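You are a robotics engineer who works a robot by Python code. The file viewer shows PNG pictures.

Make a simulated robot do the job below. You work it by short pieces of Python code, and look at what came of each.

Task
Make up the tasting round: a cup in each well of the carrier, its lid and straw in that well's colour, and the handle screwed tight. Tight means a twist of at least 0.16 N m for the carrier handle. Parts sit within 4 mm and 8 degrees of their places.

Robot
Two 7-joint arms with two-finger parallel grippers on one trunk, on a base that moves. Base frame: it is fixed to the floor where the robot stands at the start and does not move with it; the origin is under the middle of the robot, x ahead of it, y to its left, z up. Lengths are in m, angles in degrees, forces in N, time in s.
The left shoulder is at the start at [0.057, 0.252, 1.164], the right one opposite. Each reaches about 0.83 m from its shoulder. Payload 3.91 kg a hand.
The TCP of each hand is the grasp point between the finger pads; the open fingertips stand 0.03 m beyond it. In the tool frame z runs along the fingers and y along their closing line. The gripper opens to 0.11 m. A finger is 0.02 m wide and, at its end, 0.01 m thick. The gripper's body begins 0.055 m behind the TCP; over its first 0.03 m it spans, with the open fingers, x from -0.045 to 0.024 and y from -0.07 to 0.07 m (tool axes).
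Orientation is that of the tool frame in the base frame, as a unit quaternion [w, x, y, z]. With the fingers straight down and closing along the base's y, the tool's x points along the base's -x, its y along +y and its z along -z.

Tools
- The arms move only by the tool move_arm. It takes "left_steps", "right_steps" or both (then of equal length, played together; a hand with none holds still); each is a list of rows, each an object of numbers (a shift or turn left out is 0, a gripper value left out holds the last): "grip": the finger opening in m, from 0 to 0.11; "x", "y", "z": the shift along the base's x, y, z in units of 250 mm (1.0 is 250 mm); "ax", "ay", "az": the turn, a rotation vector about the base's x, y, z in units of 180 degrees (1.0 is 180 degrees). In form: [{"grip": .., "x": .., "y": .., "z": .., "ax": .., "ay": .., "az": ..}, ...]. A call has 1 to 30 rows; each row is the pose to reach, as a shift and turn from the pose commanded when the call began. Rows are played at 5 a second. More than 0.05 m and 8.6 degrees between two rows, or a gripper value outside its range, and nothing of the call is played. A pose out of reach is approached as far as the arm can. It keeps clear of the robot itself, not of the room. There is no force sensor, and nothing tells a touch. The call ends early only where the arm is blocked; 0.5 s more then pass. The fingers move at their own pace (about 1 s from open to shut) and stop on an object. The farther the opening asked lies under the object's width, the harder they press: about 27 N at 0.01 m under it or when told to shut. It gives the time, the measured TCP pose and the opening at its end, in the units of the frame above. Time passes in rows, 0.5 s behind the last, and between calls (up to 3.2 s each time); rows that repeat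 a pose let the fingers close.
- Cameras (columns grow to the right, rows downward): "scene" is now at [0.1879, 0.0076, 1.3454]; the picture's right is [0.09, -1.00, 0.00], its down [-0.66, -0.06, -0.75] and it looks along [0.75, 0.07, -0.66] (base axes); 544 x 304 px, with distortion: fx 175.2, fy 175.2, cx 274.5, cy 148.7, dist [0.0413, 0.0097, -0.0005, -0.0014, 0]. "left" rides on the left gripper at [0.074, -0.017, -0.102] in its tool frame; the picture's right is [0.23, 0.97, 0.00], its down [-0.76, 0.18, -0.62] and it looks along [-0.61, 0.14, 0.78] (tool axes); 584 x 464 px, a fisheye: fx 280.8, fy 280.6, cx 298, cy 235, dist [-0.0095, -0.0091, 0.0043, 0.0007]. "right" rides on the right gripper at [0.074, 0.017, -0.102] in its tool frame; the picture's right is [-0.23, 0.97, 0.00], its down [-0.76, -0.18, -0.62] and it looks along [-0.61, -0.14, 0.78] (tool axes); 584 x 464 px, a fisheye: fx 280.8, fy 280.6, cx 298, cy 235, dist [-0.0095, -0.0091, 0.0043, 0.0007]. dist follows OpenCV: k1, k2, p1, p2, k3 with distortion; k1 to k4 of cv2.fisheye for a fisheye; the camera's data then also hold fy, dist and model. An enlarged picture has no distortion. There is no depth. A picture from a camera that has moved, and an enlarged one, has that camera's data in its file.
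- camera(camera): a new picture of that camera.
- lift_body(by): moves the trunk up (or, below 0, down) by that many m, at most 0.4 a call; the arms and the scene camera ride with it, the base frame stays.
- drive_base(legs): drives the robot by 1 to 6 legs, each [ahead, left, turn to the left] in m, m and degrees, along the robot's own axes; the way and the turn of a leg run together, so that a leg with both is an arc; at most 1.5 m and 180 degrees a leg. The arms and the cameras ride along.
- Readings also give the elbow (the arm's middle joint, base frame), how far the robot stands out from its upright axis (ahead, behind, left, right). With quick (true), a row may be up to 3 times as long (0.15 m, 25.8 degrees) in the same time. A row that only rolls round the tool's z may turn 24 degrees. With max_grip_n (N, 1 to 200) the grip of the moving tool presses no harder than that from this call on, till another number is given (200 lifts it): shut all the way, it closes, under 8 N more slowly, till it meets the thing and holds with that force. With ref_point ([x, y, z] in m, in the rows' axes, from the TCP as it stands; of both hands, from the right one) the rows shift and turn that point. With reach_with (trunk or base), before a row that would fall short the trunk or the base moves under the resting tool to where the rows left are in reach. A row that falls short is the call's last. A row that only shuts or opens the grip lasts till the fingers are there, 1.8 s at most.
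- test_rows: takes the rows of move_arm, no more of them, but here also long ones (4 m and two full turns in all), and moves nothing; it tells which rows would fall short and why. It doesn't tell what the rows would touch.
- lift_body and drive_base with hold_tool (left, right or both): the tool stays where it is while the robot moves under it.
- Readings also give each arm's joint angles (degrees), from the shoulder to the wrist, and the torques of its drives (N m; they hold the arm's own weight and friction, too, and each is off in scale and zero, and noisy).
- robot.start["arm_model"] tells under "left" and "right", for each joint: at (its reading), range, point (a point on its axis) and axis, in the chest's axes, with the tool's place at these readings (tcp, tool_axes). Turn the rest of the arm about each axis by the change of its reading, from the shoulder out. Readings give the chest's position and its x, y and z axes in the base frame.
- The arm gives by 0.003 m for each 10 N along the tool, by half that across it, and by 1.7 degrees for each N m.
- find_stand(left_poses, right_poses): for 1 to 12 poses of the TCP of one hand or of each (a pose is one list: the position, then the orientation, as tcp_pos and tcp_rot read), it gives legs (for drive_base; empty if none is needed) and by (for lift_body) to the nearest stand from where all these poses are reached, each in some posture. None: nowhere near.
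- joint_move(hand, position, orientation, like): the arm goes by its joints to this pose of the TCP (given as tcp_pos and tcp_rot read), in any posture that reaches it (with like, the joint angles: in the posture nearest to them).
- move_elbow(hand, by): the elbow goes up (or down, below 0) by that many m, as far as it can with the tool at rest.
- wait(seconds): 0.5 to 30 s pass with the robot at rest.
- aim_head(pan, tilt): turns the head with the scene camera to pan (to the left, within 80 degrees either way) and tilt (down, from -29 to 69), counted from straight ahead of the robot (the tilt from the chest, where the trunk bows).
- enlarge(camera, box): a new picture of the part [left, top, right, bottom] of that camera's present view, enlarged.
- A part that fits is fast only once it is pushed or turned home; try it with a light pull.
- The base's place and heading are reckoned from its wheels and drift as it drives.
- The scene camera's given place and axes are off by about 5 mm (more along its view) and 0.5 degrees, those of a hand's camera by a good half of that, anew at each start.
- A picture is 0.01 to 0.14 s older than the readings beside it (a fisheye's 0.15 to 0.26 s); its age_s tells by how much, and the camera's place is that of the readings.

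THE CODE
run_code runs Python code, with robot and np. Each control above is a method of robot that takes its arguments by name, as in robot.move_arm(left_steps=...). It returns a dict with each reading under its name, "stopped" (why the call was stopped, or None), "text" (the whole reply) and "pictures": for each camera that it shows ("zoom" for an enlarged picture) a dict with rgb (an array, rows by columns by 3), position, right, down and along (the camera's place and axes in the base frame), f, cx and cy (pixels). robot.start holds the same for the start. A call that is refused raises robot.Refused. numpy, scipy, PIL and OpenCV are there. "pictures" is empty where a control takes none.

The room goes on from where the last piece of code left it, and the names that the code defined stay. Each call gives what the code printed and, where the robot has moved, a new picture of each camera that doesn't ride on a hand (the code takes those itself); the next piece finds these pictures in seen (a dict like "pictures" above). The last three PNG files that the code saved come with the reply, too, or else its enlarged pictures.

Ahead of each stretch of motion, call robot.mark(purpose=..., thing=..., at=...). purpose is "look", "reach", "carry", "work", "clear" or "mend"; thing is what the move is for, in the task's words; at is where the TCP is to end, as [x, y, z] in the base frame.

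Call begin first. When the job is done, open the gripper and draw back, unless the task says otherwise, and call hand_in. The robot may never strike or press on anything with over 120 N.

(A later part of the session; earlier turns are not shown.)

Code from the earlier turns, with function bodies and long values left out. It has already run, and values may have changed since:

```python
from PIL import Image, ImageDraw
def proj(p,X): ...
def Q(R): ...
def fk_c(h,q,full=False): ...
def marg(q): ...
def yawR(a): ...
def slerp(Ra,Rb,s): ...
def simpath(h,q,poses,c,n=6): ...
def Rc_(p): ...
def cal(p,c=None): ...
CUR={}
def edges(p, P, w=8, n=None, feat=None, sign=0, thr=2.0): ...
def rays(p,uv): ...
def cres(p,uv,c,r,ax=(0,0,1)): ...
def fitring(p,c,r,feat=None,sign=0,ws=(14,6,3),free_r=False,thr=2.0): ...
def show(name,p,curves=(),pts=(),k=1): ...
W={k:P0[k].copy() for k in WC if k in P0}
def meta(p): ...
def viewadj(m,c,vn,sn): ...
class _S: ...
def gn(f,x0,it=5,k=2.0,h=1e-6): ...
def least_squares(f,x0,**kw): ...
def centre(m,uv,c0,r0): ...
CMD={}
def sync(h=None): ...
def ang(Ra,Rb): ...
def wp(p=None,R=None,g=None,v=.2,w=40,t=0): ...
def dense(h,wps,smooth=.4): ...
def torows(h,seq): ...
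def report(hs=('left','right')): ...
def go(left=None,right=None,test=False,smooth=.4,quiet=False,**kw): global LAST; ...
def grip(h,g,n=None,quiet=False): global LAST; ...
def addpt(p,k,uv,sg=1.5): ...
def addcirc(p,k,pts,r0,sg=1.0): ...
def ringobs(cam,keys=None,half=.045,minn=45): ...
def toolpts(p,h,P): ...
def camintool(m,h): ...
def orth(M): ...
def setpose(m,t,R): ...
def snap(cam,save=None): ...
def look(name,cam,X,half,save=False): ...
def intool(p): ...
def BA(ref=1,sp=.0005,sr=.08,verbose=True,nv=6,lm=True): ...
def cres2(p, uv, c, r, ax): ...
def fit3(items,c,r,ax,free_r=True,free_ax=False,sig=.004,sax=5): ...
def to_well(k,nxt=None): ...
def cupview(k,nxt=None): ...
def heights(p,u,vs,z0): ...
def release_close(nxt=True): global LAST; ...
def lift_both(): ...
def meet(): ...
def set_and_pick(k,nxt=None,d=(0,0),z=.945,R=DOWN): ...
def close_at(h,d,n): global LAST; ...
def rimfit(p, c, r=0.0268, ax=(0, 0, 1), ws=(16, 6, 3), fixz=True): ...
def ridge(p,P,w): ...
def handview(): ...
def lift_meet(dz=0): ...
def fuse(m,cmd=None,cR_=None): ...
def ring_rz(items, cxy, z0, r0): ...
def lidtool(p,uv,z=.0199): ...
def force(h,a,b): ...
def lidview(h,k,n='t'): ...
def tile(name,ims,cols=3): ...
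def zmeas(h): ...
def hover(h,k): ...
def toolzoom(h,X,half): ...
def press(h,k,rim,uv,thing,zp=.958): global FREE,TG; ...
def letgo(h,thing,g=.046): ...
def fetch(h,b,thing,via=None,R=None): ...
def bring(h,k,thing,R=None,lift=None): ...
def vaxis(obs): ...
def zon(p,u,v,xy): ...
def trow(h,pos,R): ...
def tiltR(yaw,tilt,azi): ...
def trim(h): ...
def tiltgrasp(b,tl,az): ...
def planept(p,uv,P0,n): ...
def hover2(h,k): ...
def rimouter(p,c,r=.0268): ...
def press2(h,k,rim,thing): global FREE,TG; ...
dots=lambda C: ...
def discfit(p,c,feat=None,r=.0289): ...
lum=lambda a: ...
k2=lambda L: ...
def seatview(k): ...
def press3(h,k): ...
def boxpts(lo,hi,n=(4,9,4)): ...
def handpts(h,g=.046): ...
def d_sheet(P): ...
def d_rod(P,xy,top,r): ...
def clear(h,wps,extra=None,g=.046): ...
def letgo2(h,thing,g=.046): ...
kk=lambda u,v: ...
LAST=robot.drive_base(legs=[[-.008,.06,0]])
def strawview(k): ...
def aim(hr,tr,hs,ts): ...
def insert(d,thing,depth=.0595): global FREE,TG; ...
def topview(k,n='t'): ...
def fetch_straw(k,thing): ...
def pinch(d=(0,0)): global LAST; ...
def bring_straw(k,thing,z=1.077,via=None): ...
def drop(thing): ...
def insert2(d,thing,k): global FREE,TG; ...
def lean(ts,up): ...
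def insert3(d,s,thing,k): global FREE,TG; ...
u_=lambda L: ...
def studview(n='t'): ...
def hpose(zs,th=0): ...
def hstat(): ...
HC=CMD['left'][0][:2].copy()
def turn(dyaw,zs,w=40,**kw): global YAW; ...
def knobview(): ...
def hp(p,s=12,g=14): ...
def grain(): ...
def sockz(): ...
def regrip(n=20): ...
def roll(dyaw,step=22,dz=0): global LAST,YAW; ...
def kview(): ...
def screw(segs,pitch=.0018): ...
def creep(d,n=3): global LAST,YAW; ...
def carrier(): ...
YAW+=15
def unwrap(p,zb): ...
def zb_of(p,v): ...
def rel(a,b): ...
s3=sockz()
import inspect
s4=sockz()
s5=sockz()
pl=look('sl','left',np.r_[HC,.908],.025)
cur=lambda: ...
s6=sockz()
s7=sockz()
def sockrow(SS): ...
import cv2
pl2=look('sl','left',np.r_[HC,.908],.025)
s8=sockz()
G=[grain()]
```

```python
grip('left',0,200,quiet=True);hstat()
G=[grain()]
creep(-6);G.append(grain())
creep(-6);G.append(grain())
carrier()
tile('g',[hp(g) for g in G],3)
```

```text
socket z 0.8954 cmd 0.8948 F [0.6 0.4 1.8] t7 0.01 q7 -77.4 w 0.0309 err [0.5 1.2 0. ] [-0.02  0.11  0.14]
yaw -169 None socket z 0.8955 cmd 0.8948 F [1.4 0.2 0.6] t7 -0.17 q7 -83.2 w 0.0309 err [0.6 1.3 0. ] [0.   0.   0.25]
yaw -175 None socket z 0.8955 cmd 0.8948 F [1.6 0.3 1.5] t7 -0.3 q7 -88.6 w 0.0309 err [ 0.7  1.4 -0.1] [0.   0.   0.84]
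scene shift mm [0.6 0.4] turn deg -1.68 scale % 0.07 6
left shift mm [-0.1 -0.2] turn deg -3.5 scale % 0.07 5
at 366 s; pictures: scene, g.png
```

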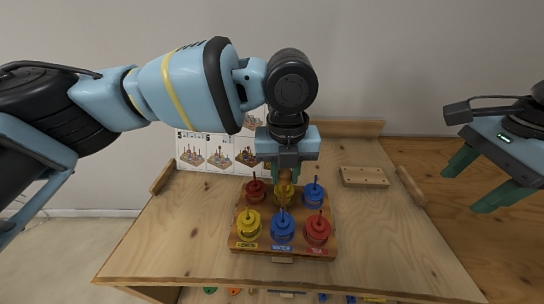

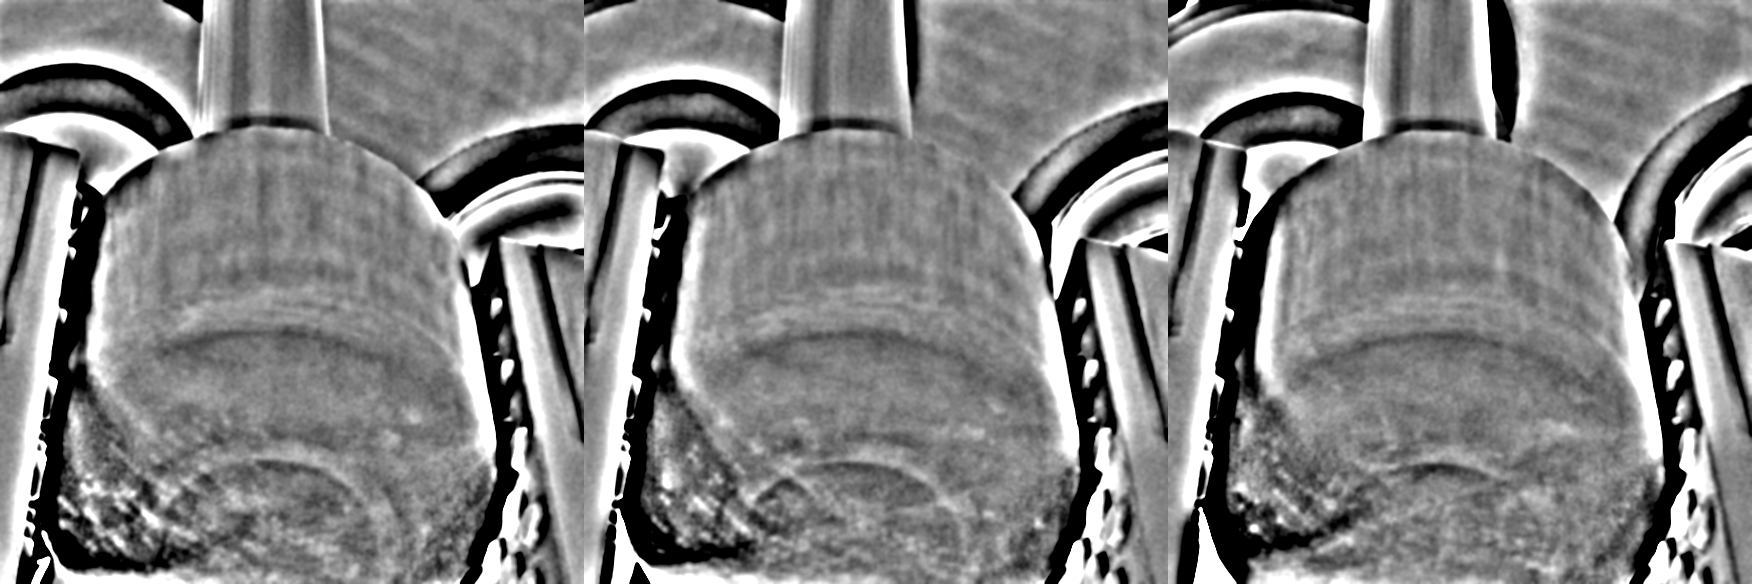

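```python
R_=CMD['left'][1]
path=[wp([HC[0],HC[1],1.115],R_,.06),wp([.61,.13,1.135],R_,.06),wp([.57,.32,1.135],R_,.06)]
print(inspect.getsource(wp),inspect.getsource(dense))
go(left=path,test=True)
```

```text
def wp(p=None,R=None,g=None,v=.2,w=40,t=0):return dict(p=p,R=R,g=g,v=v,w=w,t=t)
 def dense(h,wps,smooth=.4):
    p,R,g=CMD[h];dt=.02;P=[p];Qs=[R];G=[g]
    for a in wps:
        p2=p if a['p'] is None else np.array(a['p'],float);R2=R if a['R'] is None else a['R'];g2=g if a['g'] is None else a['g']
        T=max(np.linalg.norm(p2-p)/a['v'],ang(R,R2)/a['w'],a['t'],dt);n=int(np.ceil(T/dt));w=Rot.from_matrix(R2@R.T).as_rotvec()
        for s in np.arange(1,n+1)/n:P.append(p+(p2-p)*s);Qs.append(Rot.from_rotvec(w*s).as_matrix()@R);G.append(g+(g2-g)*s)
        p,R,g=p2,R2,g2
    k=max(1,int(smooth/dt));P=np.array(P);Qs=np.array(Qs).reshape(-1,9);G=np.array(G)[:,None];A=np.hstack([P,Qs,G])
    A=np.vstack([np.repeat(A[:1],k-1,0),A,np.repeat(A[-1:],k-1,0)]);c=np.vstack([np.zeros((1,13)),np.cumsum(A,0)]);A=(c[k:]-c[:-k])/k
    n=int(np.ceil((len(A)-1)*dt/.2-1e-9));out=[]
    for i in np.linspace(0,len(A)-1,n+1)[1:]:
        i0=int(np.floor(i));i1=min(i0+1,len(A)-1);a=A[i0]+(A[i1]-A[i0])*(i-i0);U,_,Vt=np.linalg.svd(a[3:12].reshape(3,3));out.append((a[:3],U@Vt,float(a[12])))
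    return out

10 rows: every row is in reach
at 366 s; pictures: scene
```

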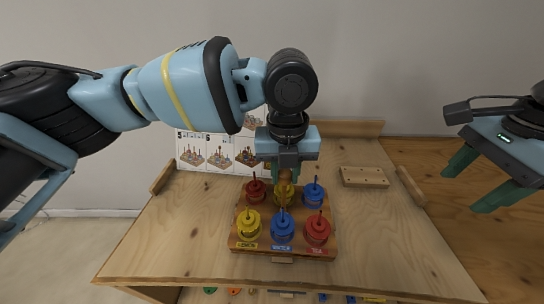

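```python
robot.mark(purpose='clear',thing='carrier handle',at=[.57,.32,1.135])
grip('left',.06,quiet=True)
go(left=[wp([HC[0],HC[1],1.122],R_,.06,v=.12),wp([.61,.13,1.135],R_,.06),wp([.57,.32,1.135],R_,.06)])
snap('scene');pf=look('fin','scene',np.r_[HC,.96],.14)
show('g',pf,[],k=3)
```

```text
11 rows
t 369.0 stopped None
left [0.5698 0.3219 1.1342] err mm [-0.2  1.9 -0.8] deg [-0.11 -0.   -0.07] w 0.0598 
   q [128.3, 59.3, -78.2, 123.4, 110.8, -105.9, -106.8] tq [13.05, -1.86, 6.25, -1.98, 0.11, -0.12, 0.26] el [0.433, 0.5804, 1.2266]
at 369 s; pictures: scene, g.png
```

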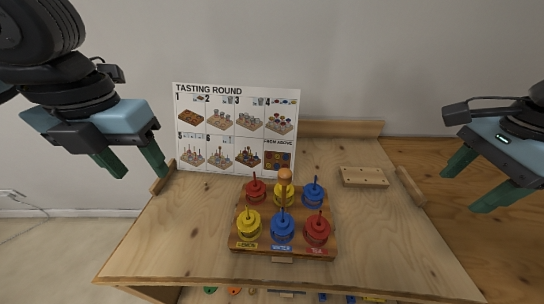

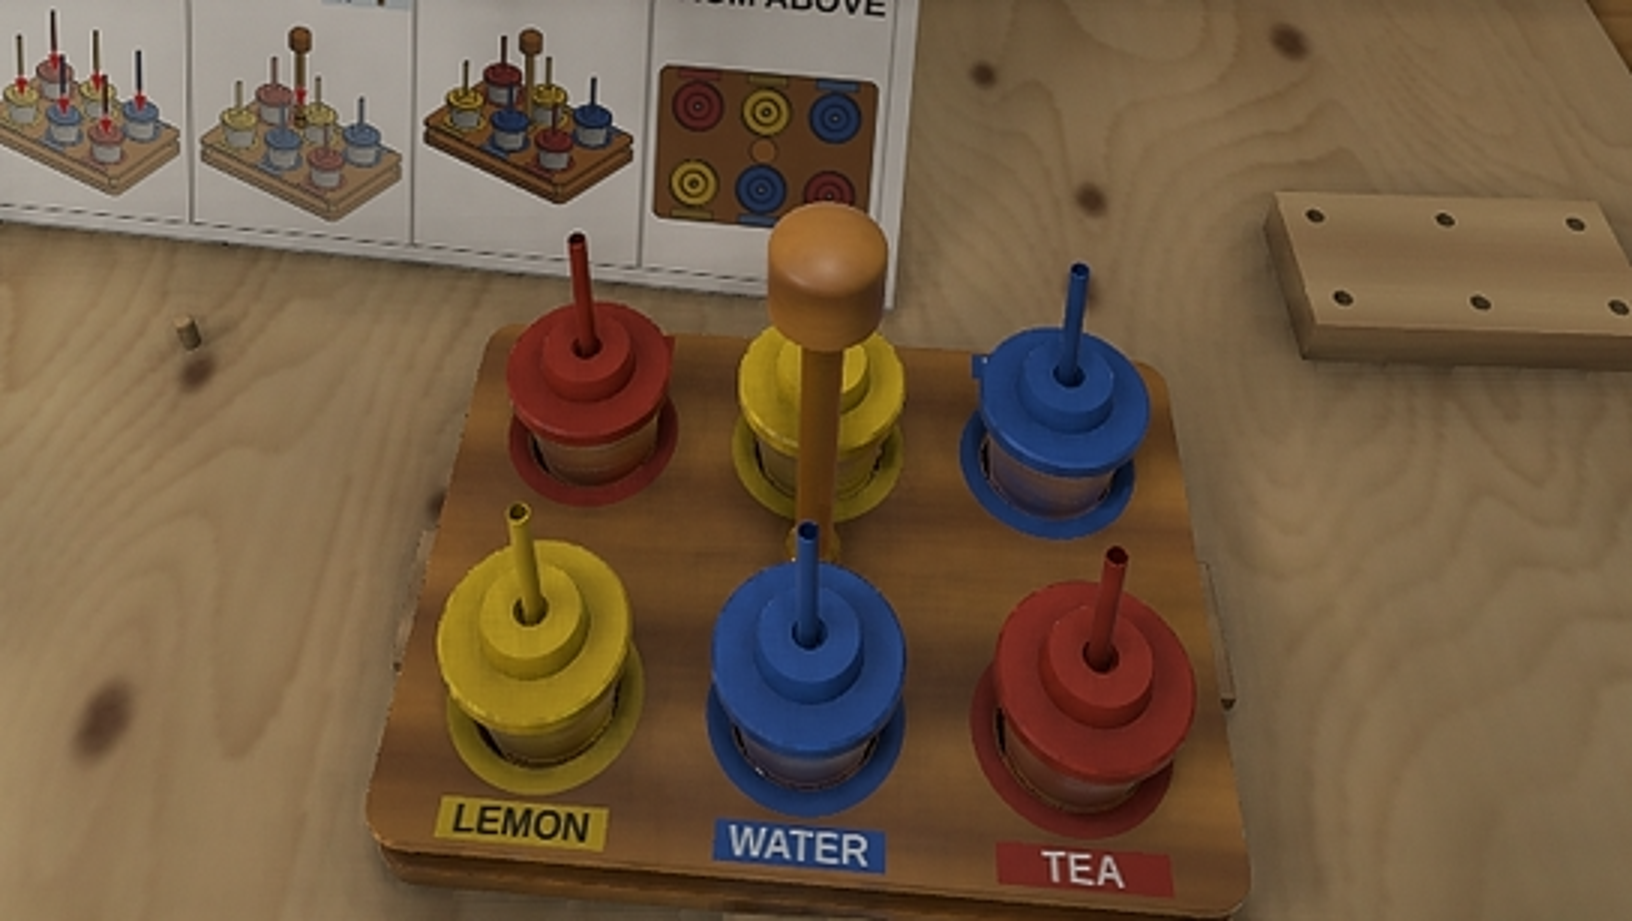

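```python
ims=[]
for c_ in('left','right'):
    snap(c_);ims.append(Image.fromarray(CUR[c_]['rgb']))
for c_ in('left','right'):
    try:
        p=look('f'+c_,c_,np.r_[HC,.95],.13);ims.append(show(None,p,[]))
    except Exception as e:print(c_,e)
tile('g',ims,2)
pa=look('fa','scene',np.r_[HC[0]-.1,HC[1],.89],.09);pb=look('fb','scene',np.r_[W['wFM'][:2],.98],.04)
tile('h',[show(None,pa,[],k=2),show(None,pb,[],k=2)],1)
```

```text
right -8 is not a number from 0 to 464
at 369 s; pictures: g.png, h.png
```

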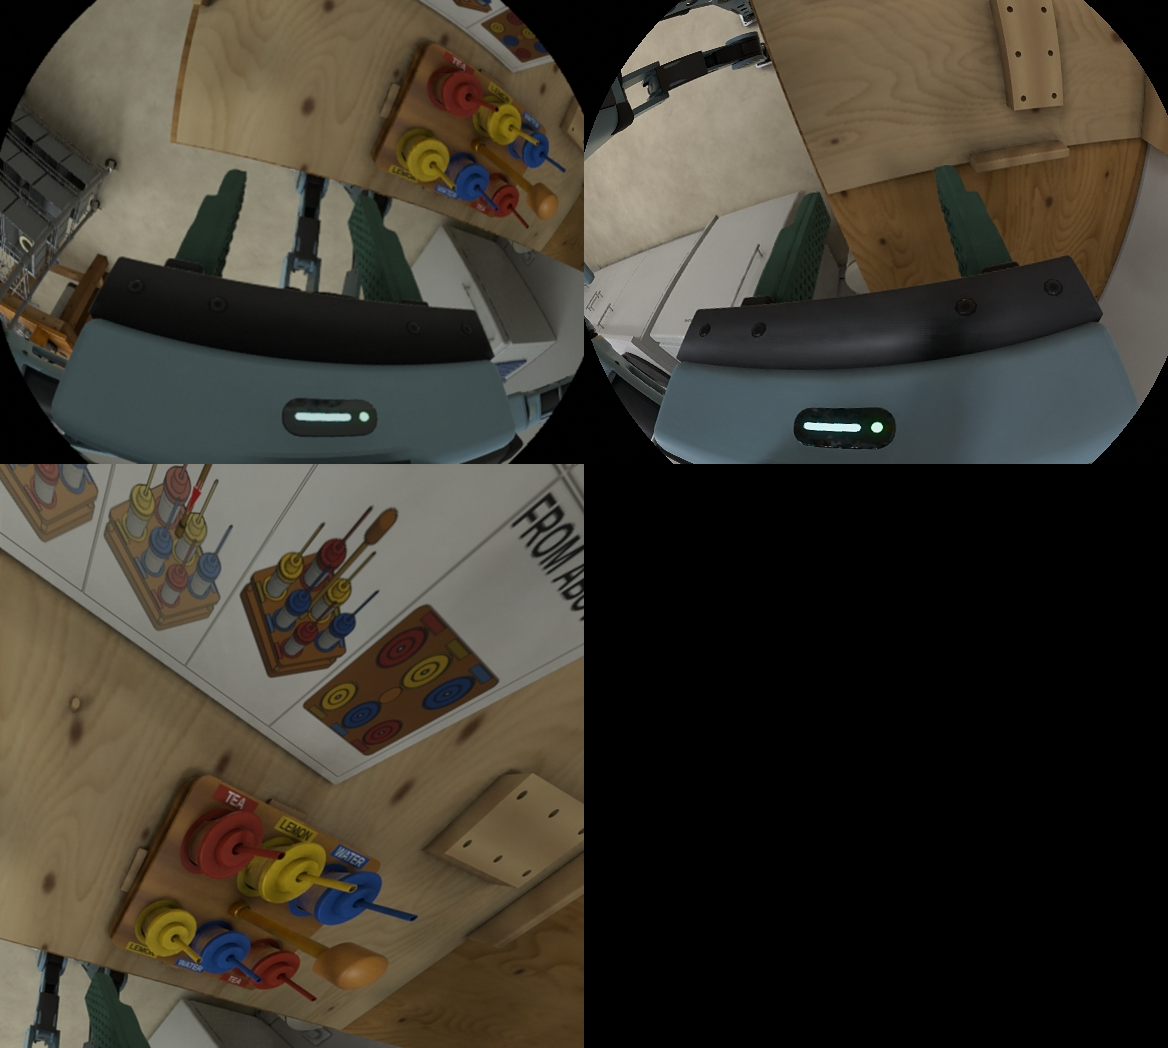

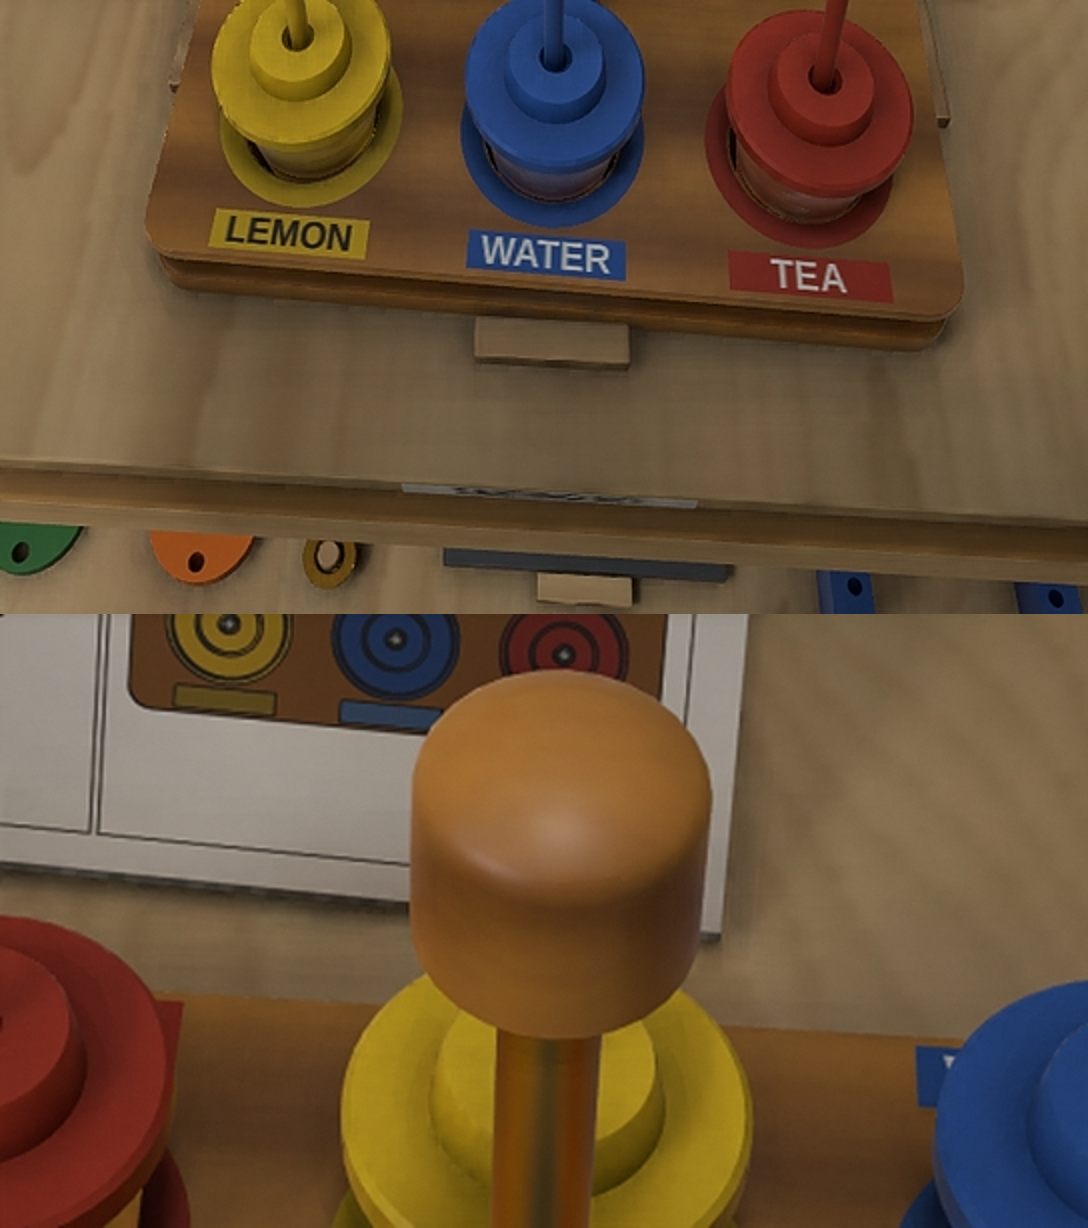

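Request:
hand_in()

```text
Handed in.
```

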